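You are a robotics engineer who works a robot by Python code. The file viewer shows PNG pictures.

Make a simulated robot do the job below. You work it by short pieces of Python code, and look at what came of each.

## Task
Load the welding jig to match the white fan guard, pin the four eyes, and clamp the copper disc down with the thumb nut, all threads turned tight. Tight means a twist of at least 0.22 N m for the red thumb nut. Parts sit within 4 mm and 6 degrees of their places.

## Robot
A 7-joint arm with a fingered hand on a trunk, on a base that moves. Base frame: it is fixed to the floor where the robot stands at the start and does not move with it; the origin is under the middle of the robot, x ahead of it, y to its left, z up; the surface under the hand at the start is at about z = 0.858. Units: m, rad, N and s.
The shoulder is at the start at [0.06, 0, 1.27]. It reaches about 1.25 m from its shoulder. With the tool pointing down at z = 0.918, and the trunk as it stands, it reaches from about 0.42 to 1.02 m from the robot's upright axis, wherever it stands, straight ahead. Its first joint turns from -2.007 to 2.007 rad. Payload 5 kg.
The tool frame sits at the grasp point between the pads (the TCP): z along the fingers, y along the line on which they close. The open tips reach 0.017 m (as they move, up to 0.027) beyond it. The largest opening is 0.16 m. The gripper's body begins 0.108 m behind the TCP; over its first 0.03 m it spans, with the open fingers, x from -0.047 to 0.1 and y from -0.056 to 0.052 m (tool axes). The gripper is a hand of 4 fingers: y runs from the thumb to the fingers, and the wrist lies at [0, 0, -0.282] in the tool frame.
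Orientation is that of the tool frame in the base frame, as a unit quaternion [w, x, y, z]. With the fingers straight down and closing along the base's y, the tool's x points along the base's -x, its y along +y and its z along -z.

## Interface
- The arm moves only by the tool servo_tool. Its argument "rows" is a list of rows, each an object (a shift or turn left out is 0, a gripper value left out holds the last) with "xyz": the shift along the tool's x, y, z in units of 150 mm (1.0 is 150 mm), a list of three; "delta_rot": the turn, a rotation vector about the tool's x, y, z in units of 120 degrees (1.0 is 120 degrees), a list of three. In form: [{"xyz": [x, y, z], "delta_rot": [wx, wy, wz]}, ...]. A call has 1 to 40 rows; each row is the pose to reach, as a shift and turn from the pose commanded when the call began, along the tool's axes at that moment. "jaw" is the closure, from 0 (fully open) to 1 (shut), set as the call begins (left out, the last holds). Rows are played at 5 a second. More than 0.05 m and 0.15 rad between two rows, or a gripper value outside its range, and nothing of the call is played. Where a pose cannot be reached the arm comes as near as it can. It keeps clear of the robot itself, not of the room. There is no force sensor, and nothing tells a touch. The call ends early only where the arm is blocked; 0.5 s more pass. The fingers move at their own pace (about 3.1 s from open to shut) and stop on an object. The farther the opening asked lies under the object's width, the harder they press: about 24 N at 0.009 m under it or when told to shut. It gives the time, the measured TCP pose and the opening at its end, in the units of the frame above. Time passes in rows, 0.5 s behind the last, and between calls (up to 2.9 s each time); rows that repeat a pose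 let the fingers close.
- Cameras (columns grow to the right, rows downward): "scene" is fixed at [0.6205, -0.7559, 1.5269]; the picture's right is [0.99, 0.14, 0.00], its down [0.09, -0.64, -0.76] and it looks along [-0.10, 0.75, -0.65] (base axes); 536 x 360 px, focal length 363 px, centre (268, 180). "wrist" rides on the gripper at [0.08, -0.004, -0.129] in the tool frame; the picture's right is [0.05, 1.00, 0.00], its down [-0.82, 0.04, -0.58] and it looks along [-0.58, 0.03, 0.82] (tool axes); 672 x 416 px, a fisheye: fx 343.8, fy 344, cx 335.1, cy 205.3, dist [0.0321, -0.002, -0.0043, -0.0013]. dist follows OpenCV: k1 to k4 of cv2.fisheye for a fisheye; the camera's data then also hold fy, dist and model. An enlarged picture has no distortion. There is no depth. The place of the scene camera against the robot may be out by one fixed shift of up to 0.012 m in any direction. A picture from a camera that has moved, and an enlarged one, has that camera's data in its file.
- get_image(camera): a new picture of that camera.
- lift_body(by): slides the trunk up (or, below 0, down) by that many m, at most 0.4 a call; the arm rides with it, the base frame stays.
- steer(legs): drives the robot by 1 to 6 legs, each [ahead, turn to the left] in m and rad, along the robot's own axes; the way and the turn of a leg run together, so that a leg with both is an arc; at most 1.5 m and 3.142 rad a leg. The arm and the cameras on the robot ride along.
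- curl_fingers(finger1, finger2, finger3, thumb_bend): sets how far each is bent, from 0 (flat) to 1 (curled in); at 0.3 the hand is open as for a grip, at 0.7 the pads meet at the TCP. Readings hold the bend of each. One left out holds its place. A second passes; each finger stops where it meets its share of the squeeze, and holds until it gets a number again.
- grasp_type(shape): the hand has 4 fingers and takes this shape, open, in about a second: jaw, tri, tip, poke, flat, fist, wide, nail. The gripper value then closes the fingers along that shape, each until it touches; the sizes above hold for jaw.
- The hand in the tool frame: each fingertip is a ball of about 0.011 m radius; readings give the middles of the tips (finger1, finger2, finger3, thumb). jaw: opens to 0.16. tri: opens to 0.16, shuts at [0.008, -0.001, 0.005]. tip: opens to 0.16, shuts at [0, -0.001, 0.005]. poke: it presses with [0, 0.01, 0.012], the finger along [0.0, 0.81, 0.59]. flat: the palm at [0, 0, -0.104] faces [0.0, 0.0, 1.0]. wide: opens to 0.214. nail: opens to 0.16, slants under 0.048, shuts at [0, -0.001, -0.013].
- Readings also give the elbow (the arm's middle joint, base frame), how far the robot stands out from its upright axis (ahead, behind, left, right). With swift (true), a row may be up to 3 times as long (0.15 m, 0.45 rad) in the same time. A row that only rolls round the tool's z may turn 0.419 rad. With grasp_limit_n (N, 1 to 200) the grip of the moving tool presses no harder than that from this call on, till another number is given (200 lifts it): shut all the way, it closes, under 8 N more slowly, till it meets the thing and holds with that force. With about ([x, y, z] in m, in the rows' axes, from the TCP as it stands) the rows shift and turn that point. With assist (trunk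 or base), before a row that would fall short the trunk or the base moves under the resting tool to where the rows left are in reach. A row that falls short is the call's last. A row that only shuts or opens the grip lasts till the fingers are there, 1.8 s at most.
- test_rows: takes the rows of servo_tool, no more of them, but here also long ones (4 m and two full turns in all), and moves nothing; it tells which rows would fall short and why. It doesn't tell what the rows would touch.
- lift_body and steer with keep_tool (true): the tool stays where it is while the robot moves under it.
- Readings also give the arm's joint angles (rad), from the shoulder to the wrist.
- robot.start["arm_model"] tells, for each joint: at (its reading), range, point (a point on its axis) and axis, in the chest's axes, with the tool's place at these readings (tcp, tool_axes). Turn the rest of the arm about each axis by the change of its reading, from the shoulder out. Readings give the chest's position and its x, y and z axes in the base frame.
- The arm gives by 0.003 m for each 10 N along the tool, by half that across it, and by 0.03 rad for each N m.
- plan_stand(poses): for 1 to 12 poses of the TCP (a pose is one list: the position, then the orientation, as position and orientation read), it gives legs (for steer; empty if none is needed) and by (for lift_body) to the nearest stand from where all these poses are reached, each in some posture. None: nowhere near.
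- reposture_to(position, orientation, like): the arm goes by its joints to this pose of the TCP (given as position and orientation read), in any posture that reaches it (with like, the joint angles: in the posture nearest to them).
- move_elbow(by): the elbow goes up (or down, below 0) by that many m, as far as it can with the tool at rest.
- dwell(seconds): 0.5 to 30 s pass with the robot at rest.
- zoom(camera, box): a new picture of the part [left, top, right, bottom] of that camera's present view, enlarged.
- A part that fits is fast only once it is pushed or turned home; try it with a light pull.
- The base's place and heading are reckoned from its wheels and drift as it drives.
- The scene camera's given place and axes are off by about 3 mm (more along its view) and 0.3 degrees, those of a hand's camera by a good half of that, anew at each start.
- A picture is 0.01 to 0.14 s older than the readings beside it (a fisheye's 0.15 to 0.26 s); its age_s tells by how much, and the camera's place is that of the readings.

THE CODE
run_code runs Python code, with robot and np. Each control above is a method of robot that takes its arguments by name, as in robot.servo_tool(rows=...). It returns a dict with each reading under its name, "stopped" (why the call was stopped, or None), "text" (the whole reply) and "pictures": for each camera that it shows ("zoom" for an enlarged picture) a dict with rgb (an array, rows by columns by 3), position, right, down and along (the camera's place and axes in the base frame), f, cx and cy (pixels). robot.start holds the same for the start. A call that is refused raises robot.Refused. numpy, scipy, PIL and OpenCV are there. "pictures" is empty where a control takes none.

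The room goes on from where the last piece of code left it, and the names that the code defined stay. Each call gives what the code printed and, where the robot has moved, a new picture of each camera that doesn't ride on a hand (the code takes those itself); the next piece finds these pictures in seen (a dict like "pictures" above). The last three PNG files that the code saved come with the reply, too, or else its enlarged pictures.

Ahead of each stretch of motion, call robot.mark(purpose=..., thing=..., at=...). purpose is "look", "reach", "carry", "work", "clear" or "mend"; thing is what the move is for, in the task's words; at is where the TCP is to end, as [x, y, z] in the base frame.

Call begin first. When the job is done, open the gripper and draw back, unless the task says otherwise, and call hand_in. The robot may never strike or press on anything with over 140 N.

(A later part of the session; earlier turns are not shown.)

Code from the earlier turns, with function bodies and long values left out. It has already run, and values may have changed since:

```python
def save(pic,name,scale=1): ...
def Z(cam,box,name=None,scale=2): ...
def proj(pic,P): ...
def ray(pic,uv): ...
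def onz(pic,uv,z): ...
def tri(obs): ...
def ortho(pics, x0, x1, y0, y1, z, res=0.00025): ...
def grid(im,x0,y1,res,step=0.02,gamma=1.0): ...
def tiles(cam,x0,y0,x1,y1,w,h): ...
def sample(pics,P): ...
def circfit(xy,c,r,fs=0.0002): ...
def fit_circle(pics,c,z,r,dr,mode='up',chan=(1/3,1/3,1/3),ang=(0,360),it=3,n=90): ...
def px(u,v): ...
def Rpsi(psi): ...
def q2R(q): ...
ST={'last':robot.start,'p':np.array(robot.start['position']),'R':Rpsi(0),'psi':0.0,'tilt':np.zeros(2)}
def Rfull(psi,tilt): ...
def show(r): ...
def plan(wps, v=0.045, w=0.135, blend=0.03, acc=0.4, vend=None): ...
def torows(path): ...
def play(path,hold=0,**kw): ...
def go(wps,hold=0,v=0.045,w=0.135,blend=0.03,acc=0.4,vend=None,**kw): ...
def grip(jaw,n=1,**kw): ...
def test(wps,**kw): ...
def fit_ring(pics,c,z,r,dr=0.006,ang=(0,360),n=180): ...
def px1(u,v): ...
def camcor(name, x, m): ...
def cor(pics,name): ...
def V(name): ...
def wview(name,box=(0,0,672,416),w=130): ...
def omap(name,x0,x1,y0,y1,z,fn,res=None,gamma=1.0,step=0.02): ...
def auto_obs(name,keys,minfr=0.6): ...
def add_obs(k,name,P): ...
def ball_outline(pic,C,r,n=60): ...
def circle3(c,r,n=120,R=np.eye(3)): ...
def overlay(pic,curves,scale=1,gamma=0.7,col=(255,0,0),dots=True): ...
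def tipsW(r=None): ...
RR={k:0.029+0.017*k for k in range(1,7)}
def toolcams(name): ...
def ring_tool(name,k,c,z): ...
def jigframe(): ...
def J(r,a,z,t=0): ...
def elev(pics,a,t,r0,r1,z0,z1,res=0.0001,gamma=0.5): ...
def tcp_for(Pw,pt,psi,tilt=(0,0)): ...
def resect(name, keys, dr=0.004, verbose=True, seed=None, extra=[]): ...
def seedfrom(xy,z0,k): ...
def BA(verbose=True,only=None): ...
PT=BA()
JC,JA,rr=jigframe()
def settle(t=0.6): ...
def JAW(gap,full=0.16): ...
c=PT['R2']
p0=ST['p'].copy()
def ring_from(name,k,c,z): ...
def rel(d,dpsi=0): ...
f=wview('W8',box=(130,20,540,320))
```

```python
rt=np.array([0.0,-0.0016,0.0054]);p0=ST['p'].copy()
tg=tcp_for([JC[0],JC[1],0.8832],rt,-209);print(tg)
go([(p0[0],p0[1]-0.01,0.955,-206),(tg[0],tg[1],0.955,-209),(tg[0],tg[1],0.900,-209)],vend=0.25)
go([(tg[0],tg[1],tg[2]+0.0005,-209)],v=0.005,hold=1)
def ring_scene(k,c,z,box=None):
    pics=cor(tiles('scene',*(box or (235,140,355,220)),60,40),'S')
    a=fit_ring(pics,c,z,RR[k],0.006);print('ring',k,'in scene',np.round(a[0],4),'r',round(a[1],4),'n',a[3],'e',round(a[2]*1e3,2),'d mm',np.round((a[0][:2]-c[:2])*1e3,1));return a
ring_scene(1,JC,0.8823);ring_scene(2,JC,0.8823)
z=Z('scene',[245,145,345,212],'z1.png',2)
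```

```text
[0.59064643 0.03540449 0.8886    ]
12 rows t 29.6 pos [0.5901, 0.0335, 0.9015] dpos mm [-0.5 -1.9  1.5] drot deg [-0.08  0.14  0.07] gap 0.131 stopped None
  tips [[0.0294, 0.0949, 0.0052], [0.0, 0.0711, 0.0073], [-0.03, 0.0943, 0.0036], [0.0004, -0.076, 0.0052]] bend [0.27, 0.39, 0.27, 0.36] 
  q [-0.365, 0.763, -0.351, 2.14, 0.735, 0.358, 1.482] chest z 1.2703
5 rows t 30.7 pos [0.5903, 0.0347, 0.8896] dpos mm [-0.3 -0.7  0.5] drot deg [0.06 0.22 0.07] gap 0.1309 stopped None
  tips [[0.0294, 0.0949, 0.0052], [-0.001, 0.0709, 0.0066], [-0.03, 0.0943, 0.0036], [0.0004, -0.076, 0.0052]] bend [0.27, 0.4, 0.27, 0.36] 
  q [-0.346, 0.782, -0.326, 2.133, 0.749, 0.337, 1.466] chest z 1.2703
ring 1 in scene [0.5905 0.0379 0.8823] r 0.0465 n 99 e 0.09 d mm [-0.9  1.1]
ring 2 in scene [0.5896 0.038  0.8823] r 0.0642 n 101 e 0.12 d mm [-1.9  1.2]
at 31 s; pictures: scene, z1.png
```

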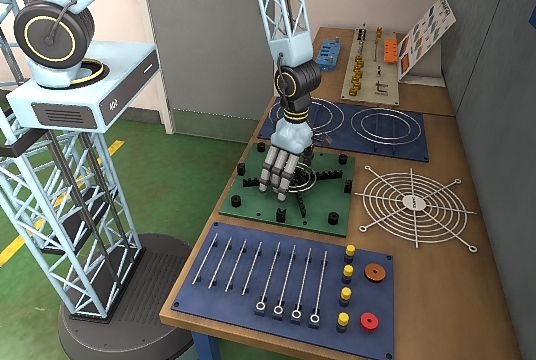

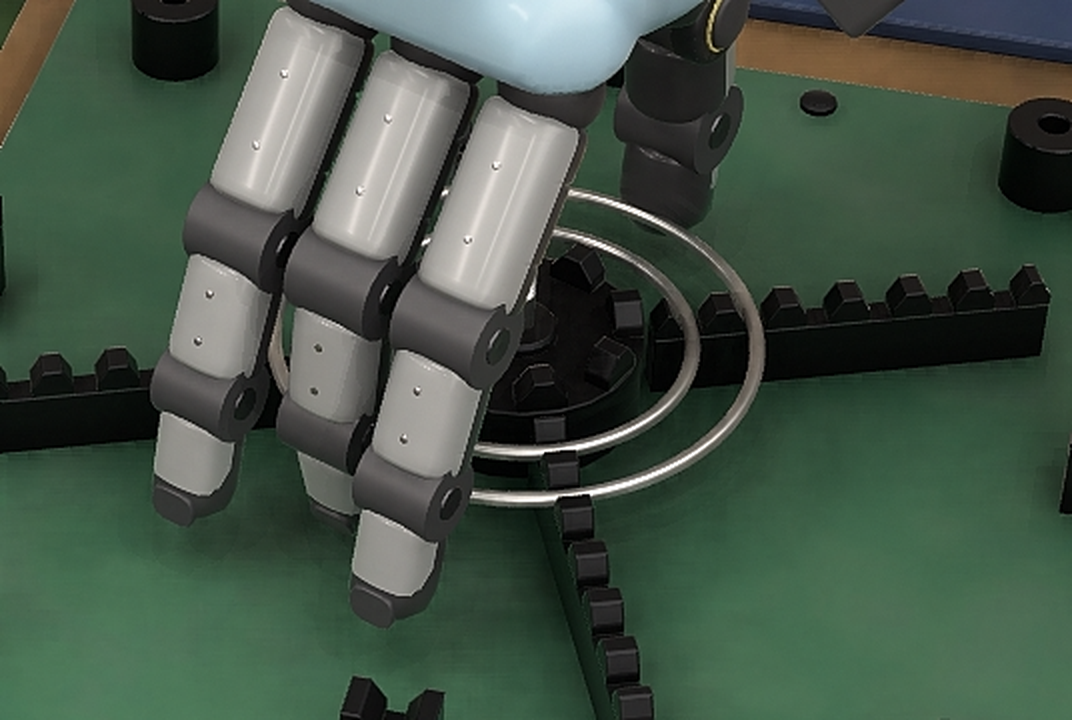

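```python
p0=ST['p'].copy()
robot.mark(purpose='clear',thing='second ring',at=list(p0))
r=robot.grasp_type(shape='wide');ST['last']=r;show(r)
c=PT['R3'];robot.mark(purpose='reach',thing='third ring',at=[c[0],c[1],0.883])
go([(p0[0],p0[1],0.955,-209),(c[0],c[1]+0.002,0.955,-93),(c[0],c[1]+0.002,0.915,-93)],vend=0.25,blend=0.035,jaw=JAW(0.1674,0.214))
settle()
f=wview('W9');save(f,'w.png',1.5)
for k in (3,5): ring_from('W9',k,PT['R%d'%k],0.8766)
ring_scene(1,JC,0.8823);ring_scene(2,JC,0.8823)
z=Z('scene',[245,145,345,212],'z1.png',2)
z=Z('scene',[340,75,440,150],'z2.png',2)
```

```text
t 31.6 pos [0.5911, 0.0346, 0.889] dpos mm [ 0.5 -0.8 -0.1] drot deg [-0.08  0.14  0.07] gap 0.2108 stopped None
  tips [[0.0302, 0.1157, -0.0094], [0.0003, 0.1163, -0.0098], [-0.0296, 0.1178, -0.0106], [0.0005, -0.1153, -0.0121]] bend [0.1, 0.1, 0.09, 0.0] 
  q [-0.347, 0.784, -0.33, 2.133, 0.749, 0.337, 1.468] chest z 1.2702
19 rows t 35.9 pos [0.8797, 0.359, 0.9154] dpos mm [-0.  -0.1  0.4] drot deg [ 0.08 -0.08  0.08] gap 0.1682 stopped None
  tips [[0.0302, 0.0937, 0.0046], [0.0003, 0.0944, 0.0043], [-0.0292, 0.0935, 0.0041], [-0.0006, -0.0956, 0.0028]] bend [0.27, 0.27, 0.27, 0.26] 
  q [-0.44, 1.208, -0.059, 0.927, 0.065, 1.011, 0.436] chest z 1.2703
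settled t 36.5 pos [0.8793, 0.3592, 0.9157] dpos mm [-0.4  0.1  0.7] drot deg [0.   0.   0.24] gap 0.1682 stopped None
  tips [[0.0302, 0.0937, 0.0046], [0.0003, 0.0944, 0.0043], [-0.0292, 0.0935, 0.0041], [-0.0006, -0.0956, 0.0028]] bend [0.27, 0.27, 0.27, 0.26] 
  q [-0.44, 1.206, -0.059, 0.93, 0.066, 1.007, 0.436] chest z 1.2702
W9 24 mount vs reading [ 0.0806 -0.0058 -0.1296] vs cmd [ 0.0807 -0.0058 -0.1303]
ring 3 [0.8795 0.3573 0.8781] n 160 e 0.09 d mm [-0.3  0.3  1.5] in tool [-0.0025  0.0018  0.0379]
ring 5 [0.8796 0.3615 0.8781] n 122 e 0.11 d mm [-0.6  0.4  1.5] in tool [0.0016 0.0017 0.0379]
ring 1 in scene [0.591  0.0376 0.8823] r 0.046 n 145 e 0.08 d mm [-0.4  0.8]
ring 2 in scene [0.591  0.0366 0.8823] r 0.063 n 137 e 0.05 d mm [-0.5 -0.2]
at 36 s; pictures: scene, w.png, z1.png, z2.png
```

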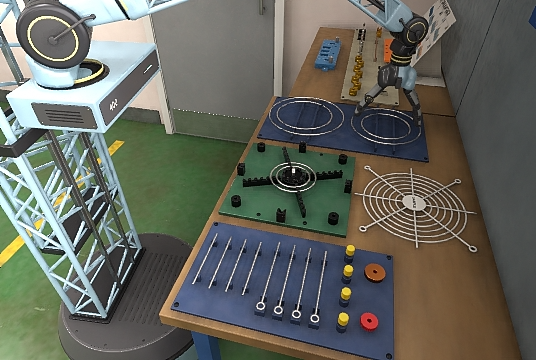

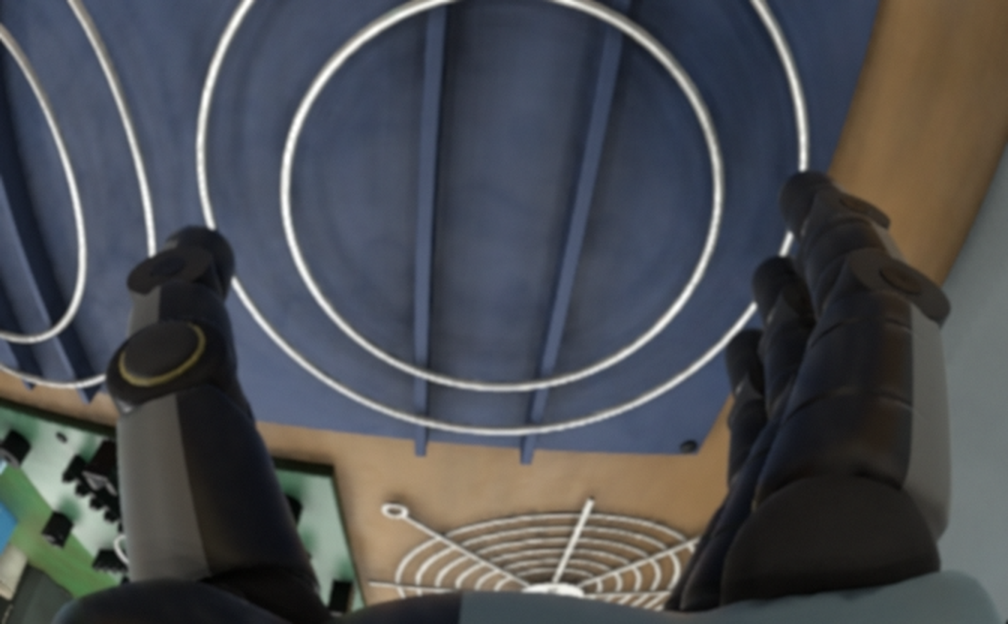

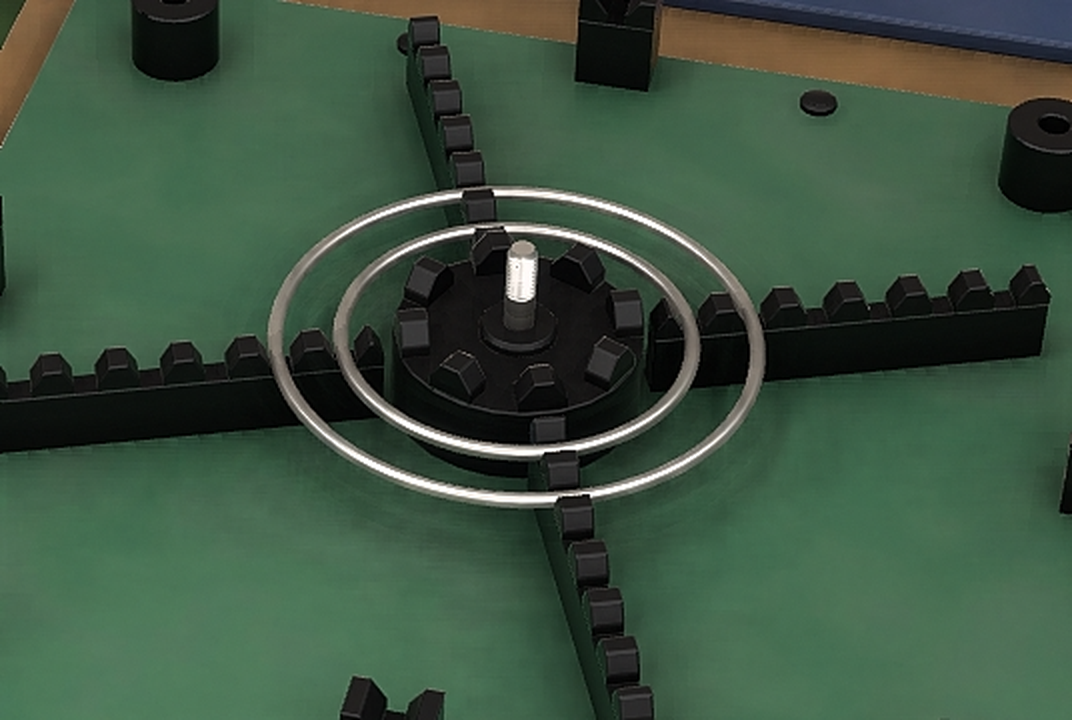

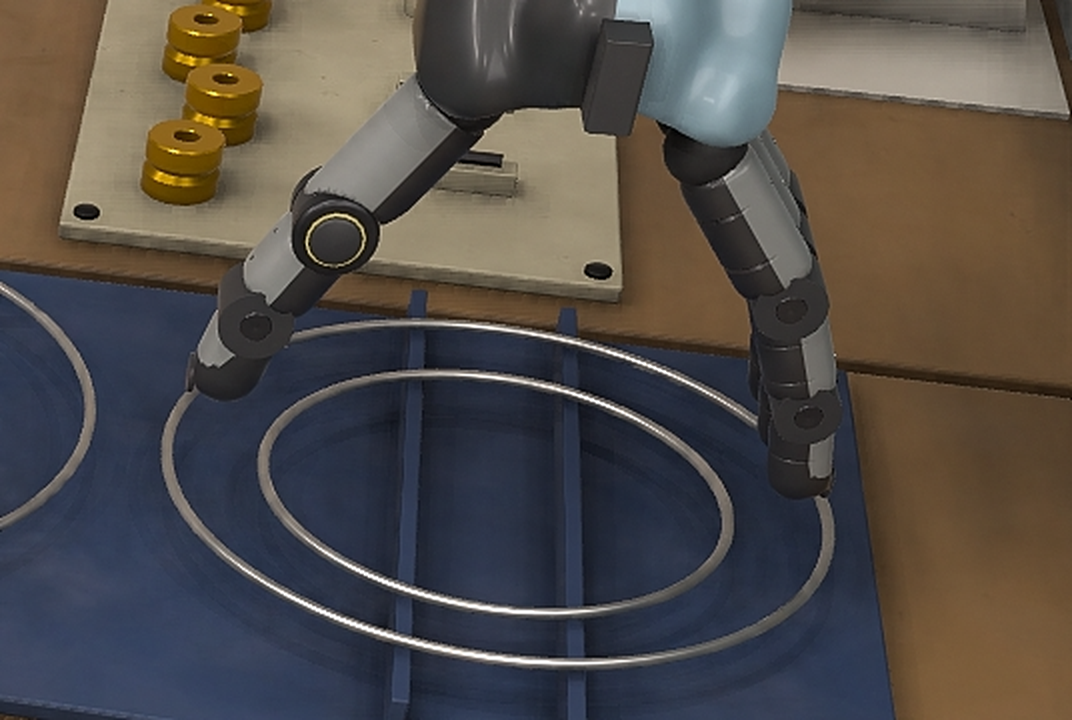

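```python
go([rel([-0.001,0.0007,0.0337])],v=0.012,vend=0.25,hold=1)
grip(JAW(0.154,0.214),3,grasp_limit_n=10)
robot.mark(purpose='carry',thing='third ring',at=[JC[0],JC[1],0.888])
go([rel([0,0,-0.03])],v=0.012)
settle(0.5)
f=wview('W10',box=(100,0,570,330));save(f,'w.png',1.5)
print(ring_tool('W10',3,(0,0),0.005))
z=Z('scene',[340,80,440,150],'z1.png',2)
```

```text
7 rows t 38.0 pos [0.8791, 0.3579, 0.8813] dpos mm [-1.3 -0.1 -0. ] drot deg [-0.   -0.16  0.24] gap 0.1682 stopped None
  tips [[0.0302, 0.0937, 0.0046], [0.0003, 0.0944, 0.0043], [-0.0292, 0.0935, 0.0041], [-0.0006, -0.0956, 0.0028]] bend [0.27, 0.27, 0.27, 0.26] 
  q [-0.436, 1.255, -0.058, 0.908, 0.066, 0.981, 0.435] chest z 1.2702
3 rows t 39.7 pos [0.8791, 0.3583, 0.8821] dpos mm [-1.3  0.3  0.8] drot deg [ 0.08 -0.08  0.24] gap 0.1595 stopped None
  tips [[0.0297, 0.0878, 0.0075], [0.0005, 0.0917, 0.005], [-0.03, 0.0885, 0.0071], [0.0, -0.0906, 0.0045]] bend [0.32, 0.29, 0.31, 0.31] 
  q [-0.436, 1.255, -0.058, 0.908, 0.066, 0.983, 0.435] chest z 1.2702
5 rows t 41.2 pos [0.8815, 0.3594, 0.911] dpos mm [ 1.1  1.4 -0.3] drot deg [0.   0.   0.24] gap 0.1585 stopped None
  tips [[0.0297, 0.0878, 0.0075], [0.0005, 0.0917, 0.005], [-0.0296, 0.0875, 0.0073], [0.0, -0.0906, 0.0045]] bend [0.32, 0.29, 0.31, 0.31] 
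  q [-0.436, 1.216, -0.059, 0.92, 0.065, 1.007, 0.436] chest z 1.2702
settled t 41.7 pos [0.8815, 0.3594, 0.9106] dpos mm [ 1.1  1.4 -0.7] drot deg [0.   0.   0.24] gap 0.1582 stopped None
  tips [[0.0297, 0.0878, 0.0075], [0.0005, 0.0929, 0.0062], [-0.0309, 0.0871, 0.0064], [-0.0005, -0.0912, 0.005]] bend [0.32, 0.29, 0.31, 0.31] 
  q [-0.436, 1.216, -0.059, 0.92, 0.065, 1.007, 0.436] chest z 1.2702
W10 12 mount vs reading [ 0.0801 -0.0057 -0.13  ] vs cmd [ 0.0816 -0.0043 -0.1293]
(array([-0.00054593,  0.00159506,  0.00469914]), np.float64(0.0001632177569232951), np.int64(125))
at 42 s; pictures: scene, w.png, z1.png
```

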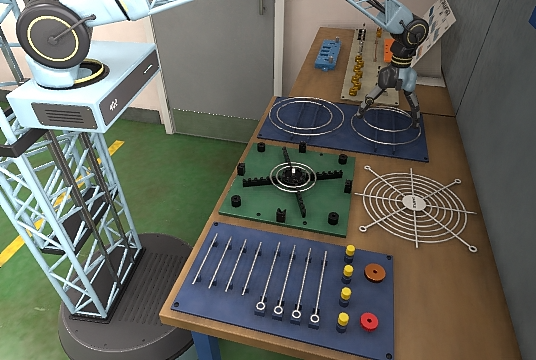

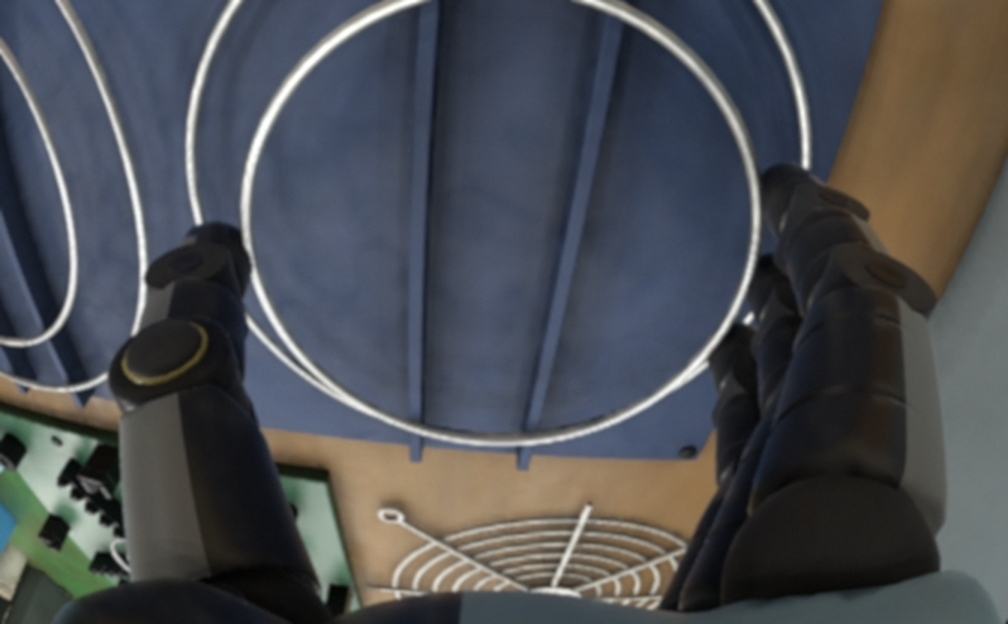

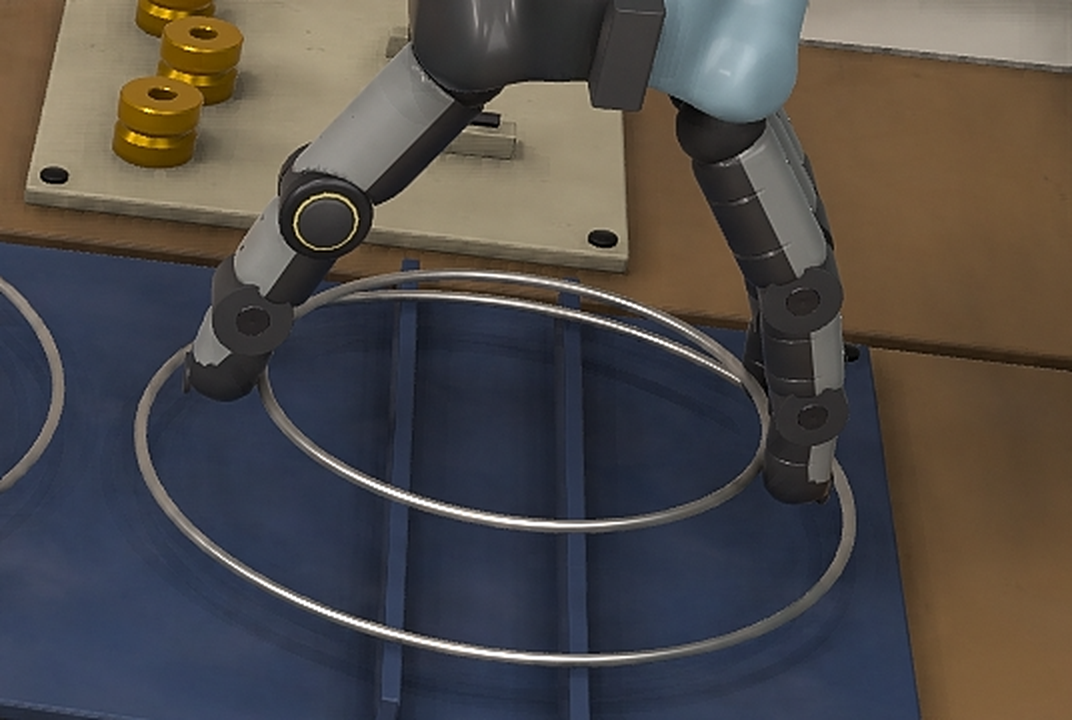

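```python
rt=np.array([-0.0005,0.0016,0.0047]);p0=ST['p'].copy()
tg=tcp_for([JC[0]+0.0005,JC[1]+0.0003,0.8835],rt,-119);print(tg)
go([(p0[0]-0.01,p0[1]-0.01,0.955,-93),(tg[0],tg[1],0.955,-119),(tg[0],tg[1],0.900,-119)],vend=0.25)
go([(tg[0],tg[1],tg[2],-119)],v=0.005,hold=1)
ring_scene(3,JC,0.8823)
z=Z('scene',[245,145,345,212],'z1.png',2)
```

```text
[0.59076514 0.03831688 0.8882    ]
14 rows t 44.8 pos [0.5903, 0.0375, 0.9012] dpos mm [-0.5 -0.8  1.2] drot deg [ 0.16 -0.04 -0.02] gap 0.1583 stopped None
  tips [[0.0294, 0.0857, 0.0074], [0.0005, 0.0929, 0.0062], [-0.0309, 0.0871, 0.0064], [-0.0005, -0.0912, 0.005]] bend [0.32, 0.29, 0.32, 0.31] 
  q [-0.145, 0.731, -0.086, 2.135, 0.199, 0.286, 0.396] chest z 1.2703
5 rows t 45.9 pos [0.5918, 0.0368, 0.8877] dpos mm [ 1.  -1.5 -0.5] drot deg [ 0.16 -0.04 -0.02] gap 0.1585 stopped None
  tips [[0.0294, 0.0857, 0.0074], [0.0005, 0.0929, 0.0062], [-0.0309, 0.0871, 0.0064], [-0.0005, -0.0912, 0.005]] bend [0.32, 0.29, 0.32, 0.31] 
  q [-0.14, 0.756, -0.079, 2.128, 0.201, 0.267, 0.394] chest z 1.2703
ring 3 in scene [0.5908 0.038  0.8823] r 0.0801 n 97 e 0.12 d mm [-0.6  1.2]
at 46 s; pictures: scene, z1.png
```

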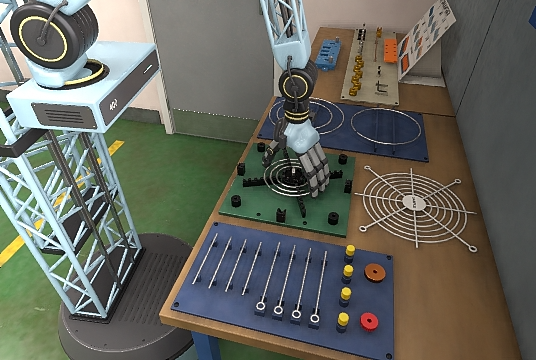

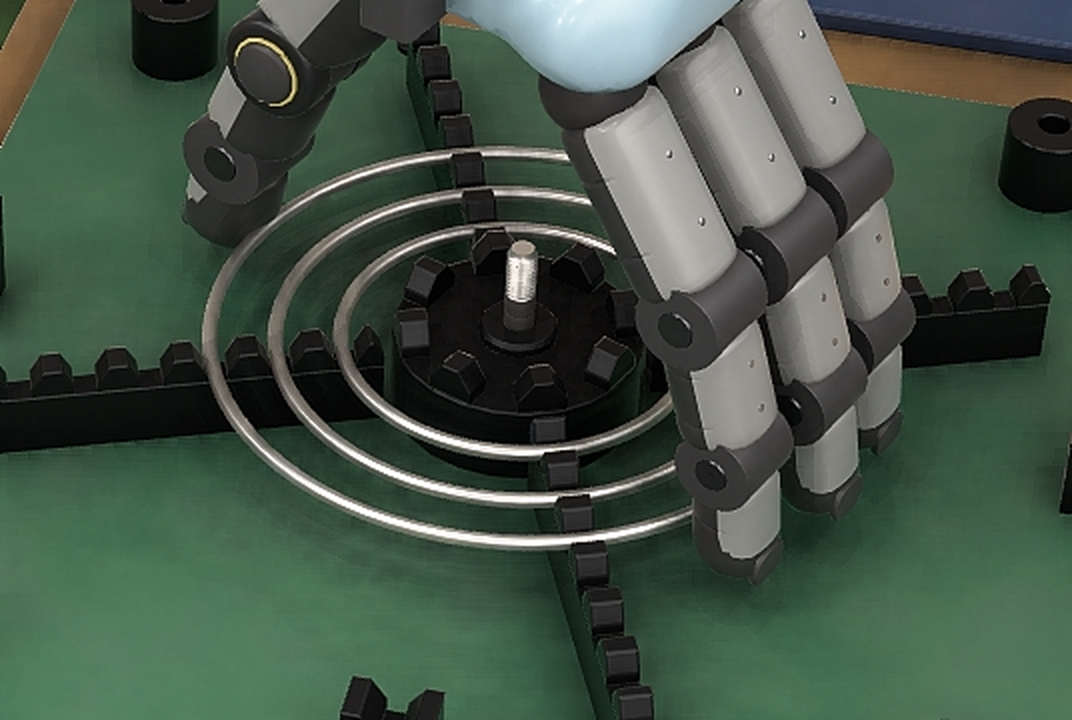

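```python
p0=ST['p'].copy()
robot.mark(purpose='clear',thing='third ring',at=[p0[0],p0[1],0.95])
grip(JAW(0.177,0.214),1)
c=PT['R5'];robot.mark(purpose='reach',thing='fifth ring',at=[c[0],c[1],0.88])
go([(p0[0],p0[1],0.955,-119),(c[0],c[1],0.955,-96.5),(c[0],c[1],0.92,-96.5)],vend=0.25,blend=0.035)
settle()
f=wview('W11');save(f,'w.png',1.5)
ring_from('W11',5,PT['R5'],0.8766)
ring_scene(3,JC,0.8823)
z=Z('scene',[340,75,440,150],'z2.png',2.5)
```

```text
1 rows t 47.5 pos [0.5907, 0.0372, 0.8876] dpos mm [-0.1 -1.1 -0.6] drot deg [ 0.16 -0.04 -0.02] gap 0.178 stopped None
  tips [[0.0303, 0.0989, 0.0027], [-0.0002, 0.0988, 0.0012], [-0.0304, 0.0996, 0.0013], [0.0001, -0.1002, -0.001]] bend [0.24, 0.24, 0.24, 0.17] 
  q [-0.14, 0.757, -0.079, 2.128, 0.201, 0.267, 0.394] chest z 1.2702
14 rows t 50.9 pos [0.881, 0.3608, 0.9186] dpos mm [ 0.9 -0.3 -1.4] drot deg [ 0.    0.   -0.01] gap 0.1779 stopped None
  tips [[0.0303, 0.0989, 0.0027], [-0.0002, 0.0988, 0.0012], [-0.0304, 0.0996, 0.0013], [0.0001, -0.1002, -0.001]] bend [0.24, 0.24, 0.24, 0.17] 
  q [-0.445, 1.21, -0.072, 0.916, 0.079, 1.019, 0.494] chest z 1.2702
settled t 51.5 pos [0.8813, 0.3612, 0.9181] dpos mm [ 1.2  0.1 -1.9] drot deg [0.   0.   0.15] gap 0.1779 stopped None
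  tips [[0.0303, 0.0989, 0.0027], [-0.0002, 0.0988, 0.0012], [-0.0304, 0.0996, 0.0013], [0.0001, -0.1002, -0.001]] bend [0.24, 0.24, 0.24, 0.17] 
  q [-0.445, 1.21, -0.072, 0.916, 0.079, 1.018, 0.494] chest z 1.2702
W11 24 mount vs reading [ 0.082  -0.0071 -0.1297] vs cmd [ 0.0823 -0.0058 -0.1278]
ring 5 [0.8791 0.363  0.8766] n 136 e 0.09 d mm [-1.1  1.9  0. ] in tool [-0.0012  0.0001  0.0416]
ring 3 in scene [0.5908 0.0377 0.8823] r 0.08 n 134 e 0.05 d mm [-0.6  0.9]
at 51 s; pictures: scene, w.png, z2.png
```

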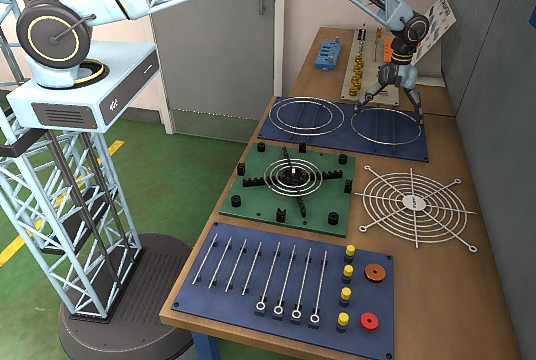

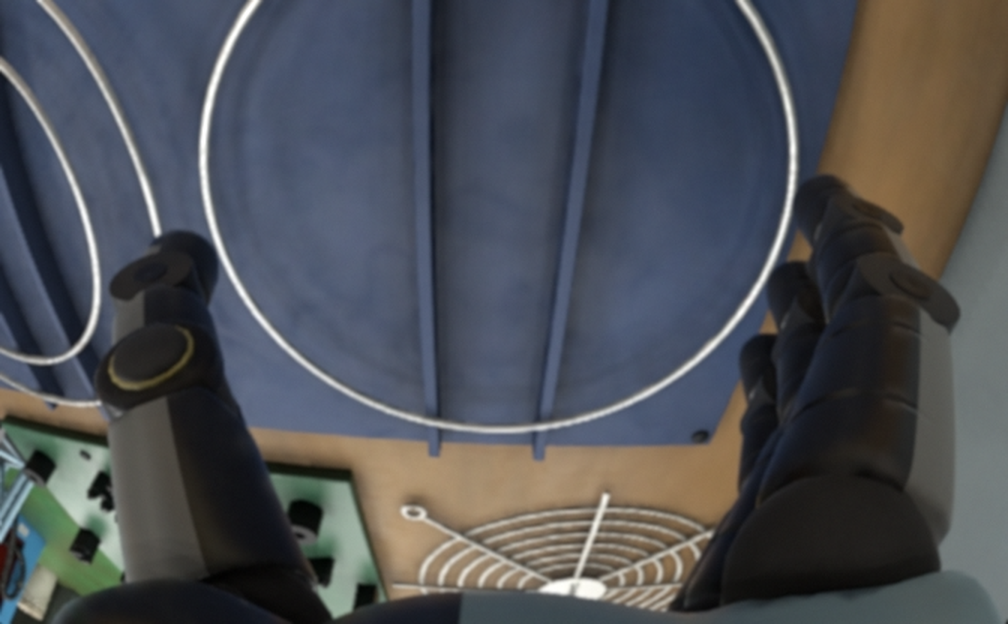

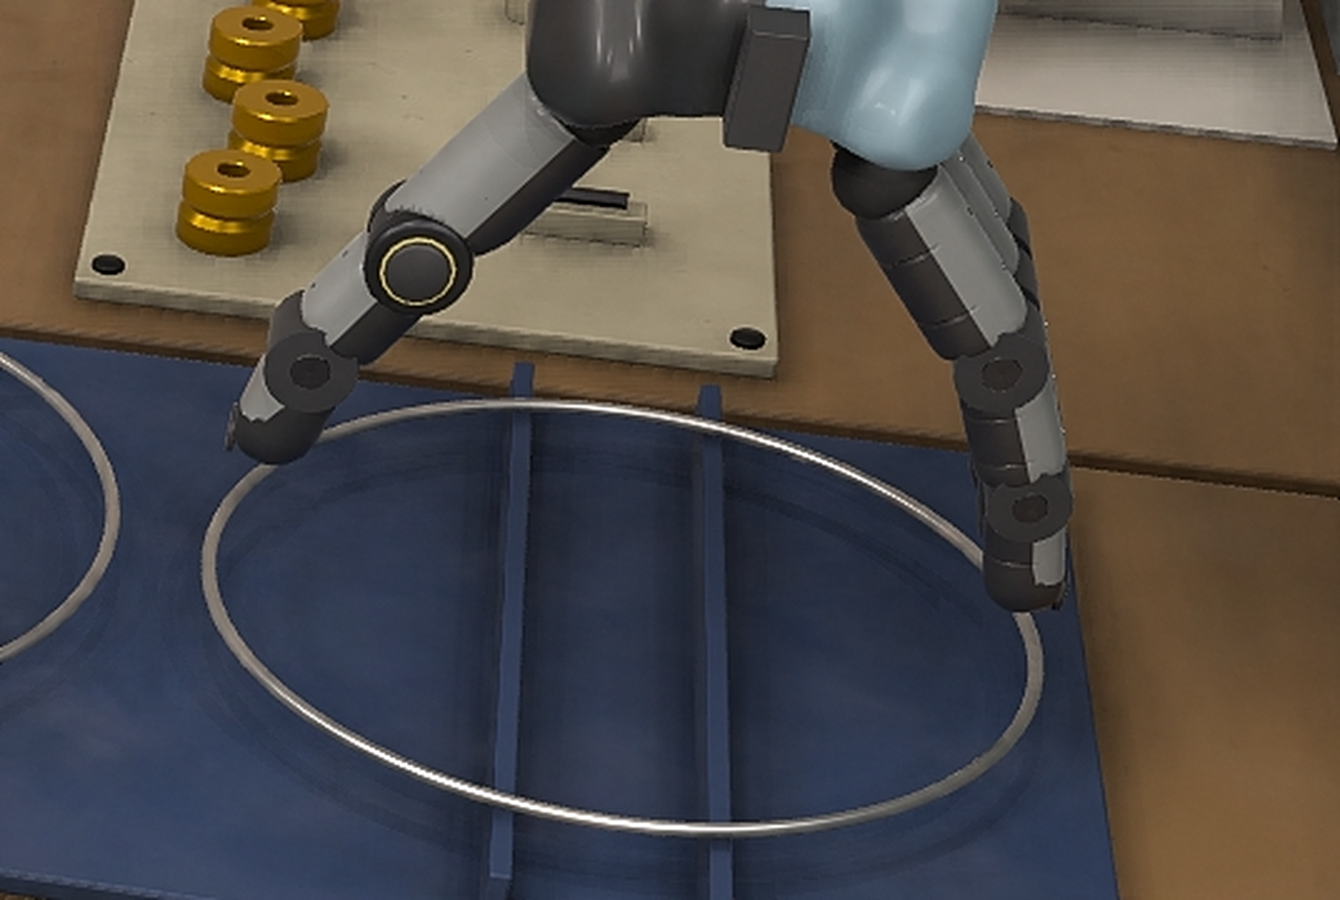

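```python
go([rel([-0.0012,0.0003,0.0395])],v=0.011,vend=0.25,hold=1,jaw=JAW(0.163,0.214))
grip(JAW(0.181,0.214),3)
robot.mark(purpose='carry',thing='fifth ring',at=[JC[0],JC[1],0.888])
go([rel([0,0,-0.012])],v=0.006)
settle(0.5)
f=wview('W12',box=(60,0,620,350));save(f,'w.png',1.5)
print(ring_tool('W12',5,(0,0),0.003))
z=Z('scene',[340,85,440,155],'z1.png',2.5)
```

```text
7 rows t 53.1 pos [0.8792, 0.3605, 0.8794] dpos mm [-1.1  0.7 -1.1] drot deg [0.   0.   0.15] gap 0.1597 stopped None
  tips [[0.0294, 0.0918, 0.0053], [-0.0008, 0.0928, 0.005], [-0.0304, 0.0936, 0.0056], [-0.0003, -0.0932, 0.0023]] bend [0.29, 0.28, 0.28, 0.31] 
  q [-0.443, 1.26, -0.07, 0.901, 0.08, 0.983, 0.492] chest z 1.2702
3 rows t 55.1 pos [0.8796, 0.3617, 0.8787] dpos mm [-0.7  1.9 -1.8] drot deg [0.   0.   0.15] gap 0.1843 stopped None
  tips [[0.0307, 0.0978, 0.0002], [0.0005, 0.1008, 0.0], [-0.0297, 0.0971, 0.0011], [-0.0002, -0.0976, 0.0002]] bend [0.25, 0.22, 0.25, 0.14] 
  q [-0.443, 1.26, -0.07, 0.901, 0.08, 0.983, 0.492] chest z 1.2702
4 rows t 56.4 pos [0.8796, 0.361, 0.8914] dpos mm [-0.7  1.2 -1.1] drot deg [0.   0.   0.15] gap 0.1812 stopped None
  tips [[0.0303, 0.1013, 0.0003], [0.0005, 0.1008, 0.0], [-0.0304, 0.1011, 0.0004], [-0.0002, -0.1028, -0.0031]] bend [0.23, 0.23, 0.23, 0.15] 
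  q [-0.443, 1.241, -0.07, 0.911, 0.079, 0.99, 0.492] chest z 1.2702
settled t 56.9 pos [0.8795, 0.361, 0.8912] dpos mm [-0.8  1.2 -1.3] drot deg [0.   0.   0.15] gap 0.1809 stopped None
  tips [[0.0303, 0.1013, 0.0003], [0.0005, 0.1008, 0.0], [-0.0304, 0.1011, 0.0004], [-0.0002, -0.1028, -0.0031]] bend [0.23, 0.23, 0.23, 0.16] 
  q [-0.443, 1.243, -0.07, 0.911, 0.079, 0.99, 0.492] chest z 1.2702
W12 15 mount vs reading [ 0.0801 -0.0049 -0.1299] vs cmd [ 0.0812 -0.0056 -0.1286]
(array([-0.00689533,  0.00099734,  0.00372279]), np.float64(0.0014410919698039718), np.int64(50))
at 57 s; pictures: scene, w.png, z1.png
```

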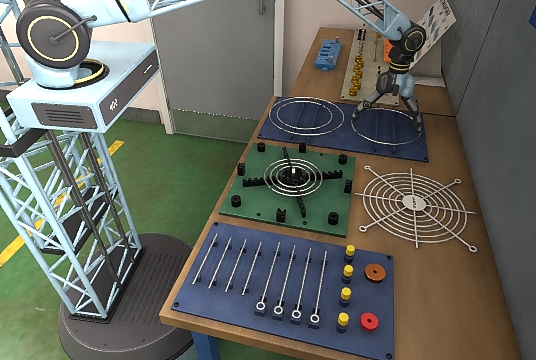

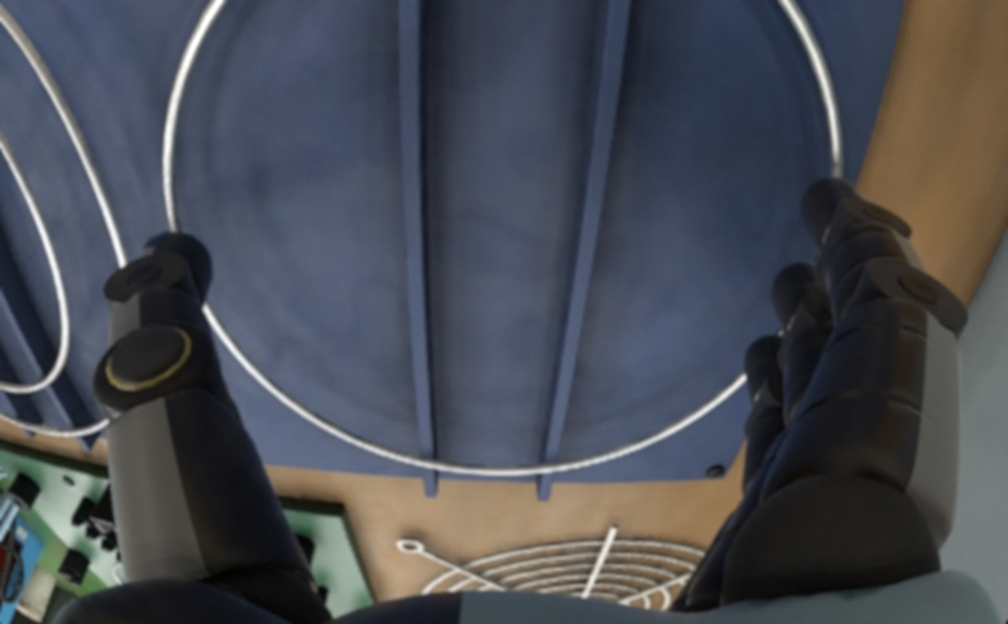

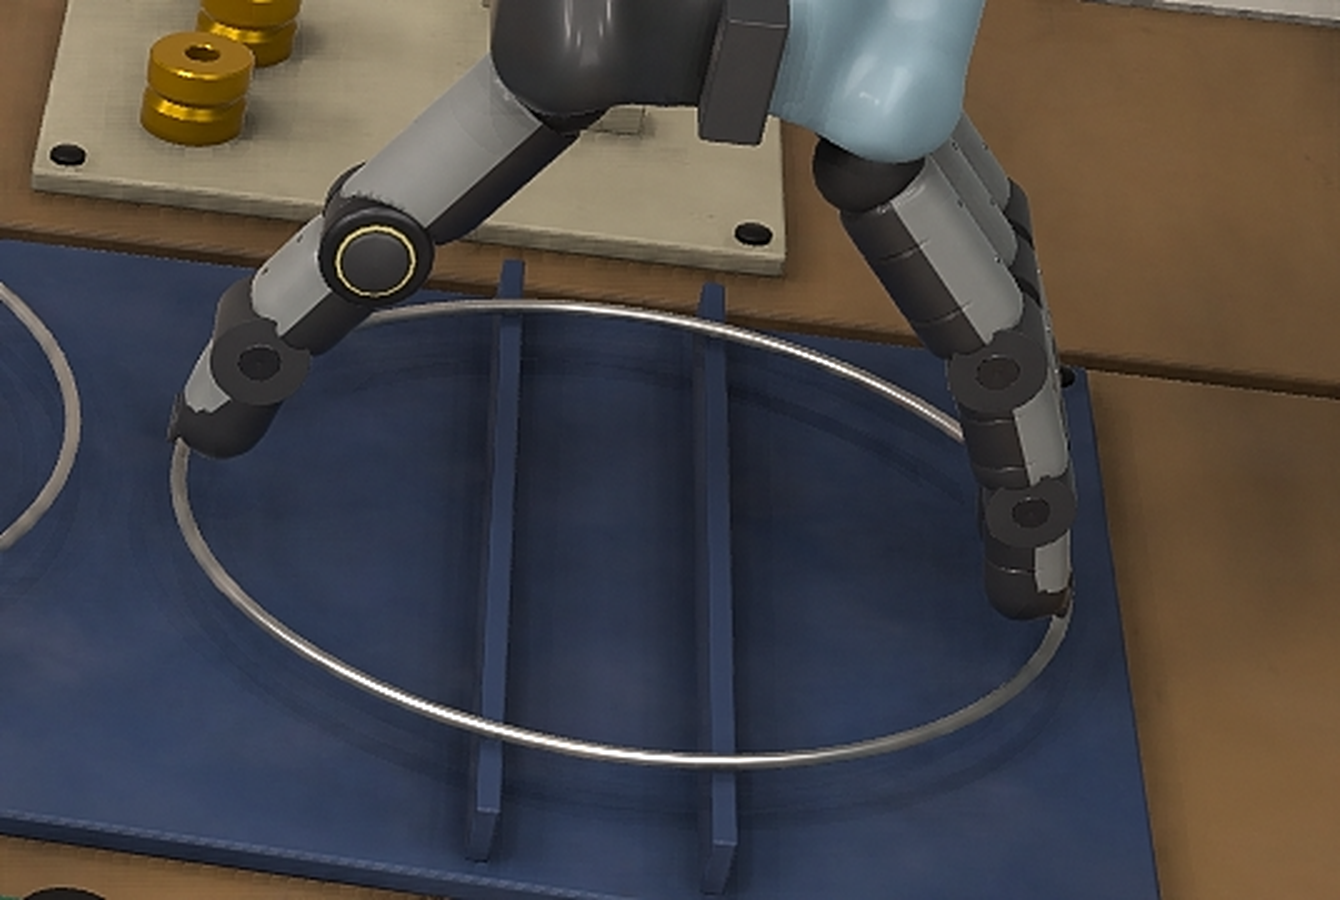

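```python
a=ring_scene(5,PT['R5'],0.8766,(340,95,435,155))
c=a[0];ph=np.radians(215);u=np.array([np.cos(ph),np.sin(ph)]);q=c[:2]+u*(0.114-0.002)
robot.mark(purpose='mend',thing='fifth ring',at=[q[0],q[1],0.882])
p0=ST['p'].copy()
go([(p0[0],p0[1],0.925,-96.5),(q[0],q[1],0.925,-55),(q[0],q[1],0.91,-55)],v=0.013,w=0.07,blend=0.02,jaw=JAW(0.016,0.214))
settle()
f=wview('W13');save(f,'w.png',1.5)
ring_from('W13',5,c,0.8766)
z=Z('scene',[320,80,420,150],'z1.png',2.5)
```

```text
ring 5 in scene [0.8807 0.3606 0.8766] r 0.1139 n 57 e 0.05 d mm [ 0.6 -0.4]
15 rows t 60.4 pos [0.7897, 0.2967, 0.9108] dpos mm [0.7 0.3 0.8] drot deg [0.05 0.1  0.18] gap 0.0188 stopped None
  tips [[0.0294, 0.0183, 0.0062], [0.0004, 0.0174, 0.0058], [-0.0297, 0.0187, 0.0062], [0.0007, -0.0243, 0.0043]] bend [0.67, 0.66, 0.67, 0.65] 
  q [-0.332, 1.004, 0.086, 1.398, -0.105, 0.745, -0.154] chest z 1.2702
settled t 61.0 pos [0.7898, 0.2967, 0.9108] dpos mm [0.8 0.3 0.8] drot deg [0.05 0.1  0.18] gap 0.0157 stopped None
  tips [[0.0294, 0.0183, 0.0062], [0.0004, 0.0174, 0.0058], [-0.0297, 0.0187, 0.0062], [-0.0005, -0.0212, 0.0041]] bend [0.66, 0.66, 0.66, 0.66] 
  q [-0.332, 1.004, 0.086, 1.4, -0.105, 0.745, -0.152] chest z 1.2702
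W13 24 mount vs reading [ 0.0795 -0.0061 -0.1282] vs cmd [ 0.0791 -0.0049 -0.1291]
ring 5 [0.8816 0.3604 0.8762] n 102 e 0.08 d mm [ 0.9 -0.2 -0.4] in tool [-0.      0.1136  0.0329]
at 61 s; pictures: scene, w.png, z1.png
```

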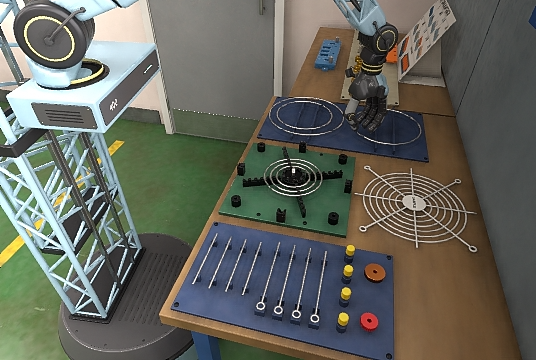

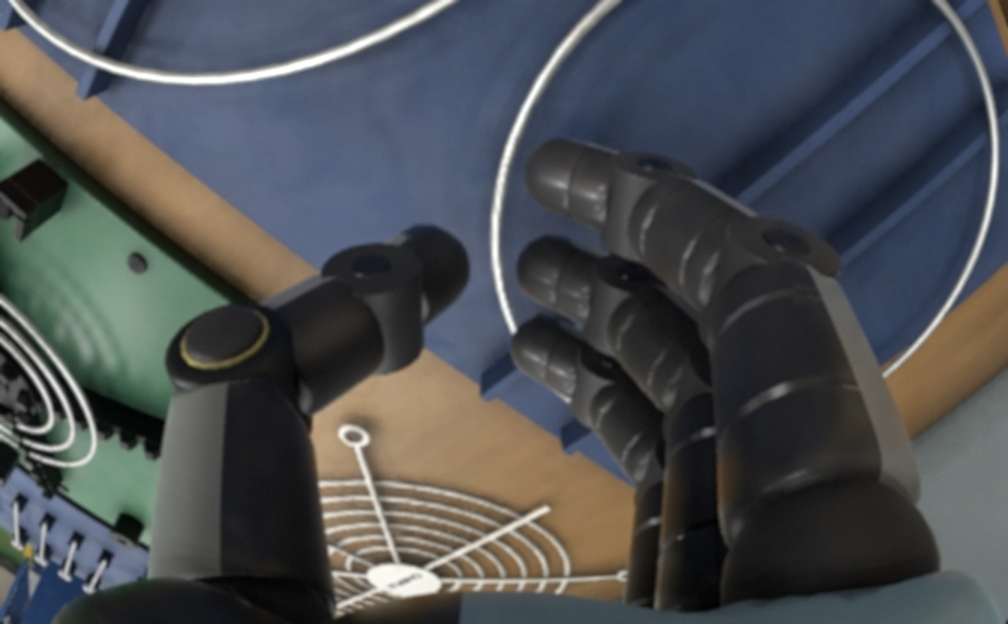

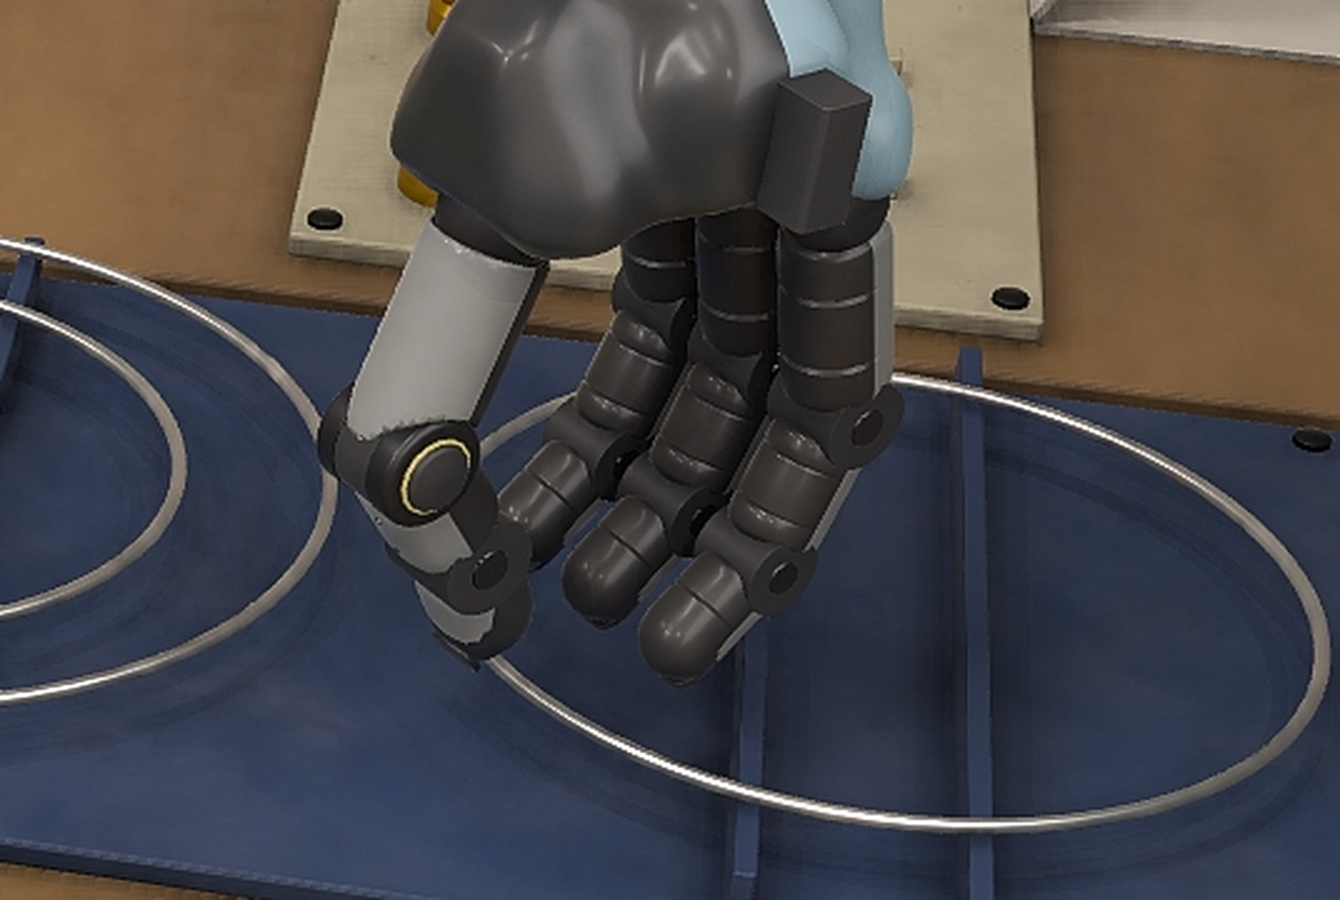

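```python
go([rel([0,0.0013,0.028])],v=0.011,vend=0.25,hold=1)
grip(1.0,3,grasp_limit_n=200)
robot.mark(purpose='carry',thing='fifth ring',at=[0.54,-0.06,0.89])
go([rel([0,0,-0.025])],v=0.007)
settle(0.5)
f=wview('W14');save(f,'w.png',1.5)
z=Z('scene',[335,85,435,155],'z1.png',2.5)
```

```text
6 rows t 62.4 pos [0.7888, 0.2971, 0.8811] dpos mm [-1.2 -0.  -0.9] drot deg [0.05 0.1  0.18] gap 0.0151 stopped None
  tips [[0.0294, 0.0183, 0.0062], [0.0004, 0.0174, 0.0058], [-0.0295, 0.018, 0.0068], [0.0008, -0.0199, 0.004]] bend [0.66, 0.66, 0.66, 0.66] 
  q [-0.333, 1.047, 0.084, 1.382, -0.106, 0.717, -0.15] chest z 1.2702
3 rows t 63.8 pos [0.7885, 0.297, 0.8812] dpos mm [-1.5 -0.1 -0.8] drot deg [0.   0.26 0.18] gap 0.003 stopped None
  tips [[0.0305, 0.013, 0.0066], [0.0001, 0.0092, 0.005], [-0.0297, 0.0119, 0.007], [-0.0004, -0.0129, 0.0026]] bend [0.69, 0.71, 0.69, 0.69] 
  q [-0.333, 1.047, 0.084, 1.384, -0.106, 0.716, -0.152] chest z 1.2702
6 rows t 65.4 pos [0.7894, 0.2963, 0.9077] dpos mm [-0.6 -0.8  0.7] drot deg [0.   0.26 0.18] gap 0.003 stopped None
  tips [[0.0305, 0.013, 0.0066], [0.0001, 0.0092, 0.005], [-0.0297, 0.0119, 0.007], [-0.0004, -0.0129, 0.0026]] bend [0.69, 0.71, 0.69, 0.69] 
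  q [-0.332, 1.011, 0.087, 1.391, -0.105, 0.745, -0.152] chest z 1.2702
settled t 65.9 pos [0.7895, 0.2962, 0.9076] dpos mm [-0.5 -0.9  0.6] drot deg [0.   0.26 0.18] gap 0.003 stopped None
  tips [[0.0305, 0.013, 0.0066], [0.0001, 0.0092, 0.005], [-0.0297, 0.0119, 0.007], [-0.0004, -0.0129, 0.0026]] bend [0.69, 0.71, 0.69, 0.69] 
  q [-0.332, 1.011, 0.086, 1.391, -0.105, 0.745, -0.152] chest z 1.2702
W14 24 mount vs reading [ 0.0807 -0.0026 -0.1287] vs cmd [ 0.0797 -0.0033 -0.1297]
at 66 s; pictures: scene, w.png, z1.png
```

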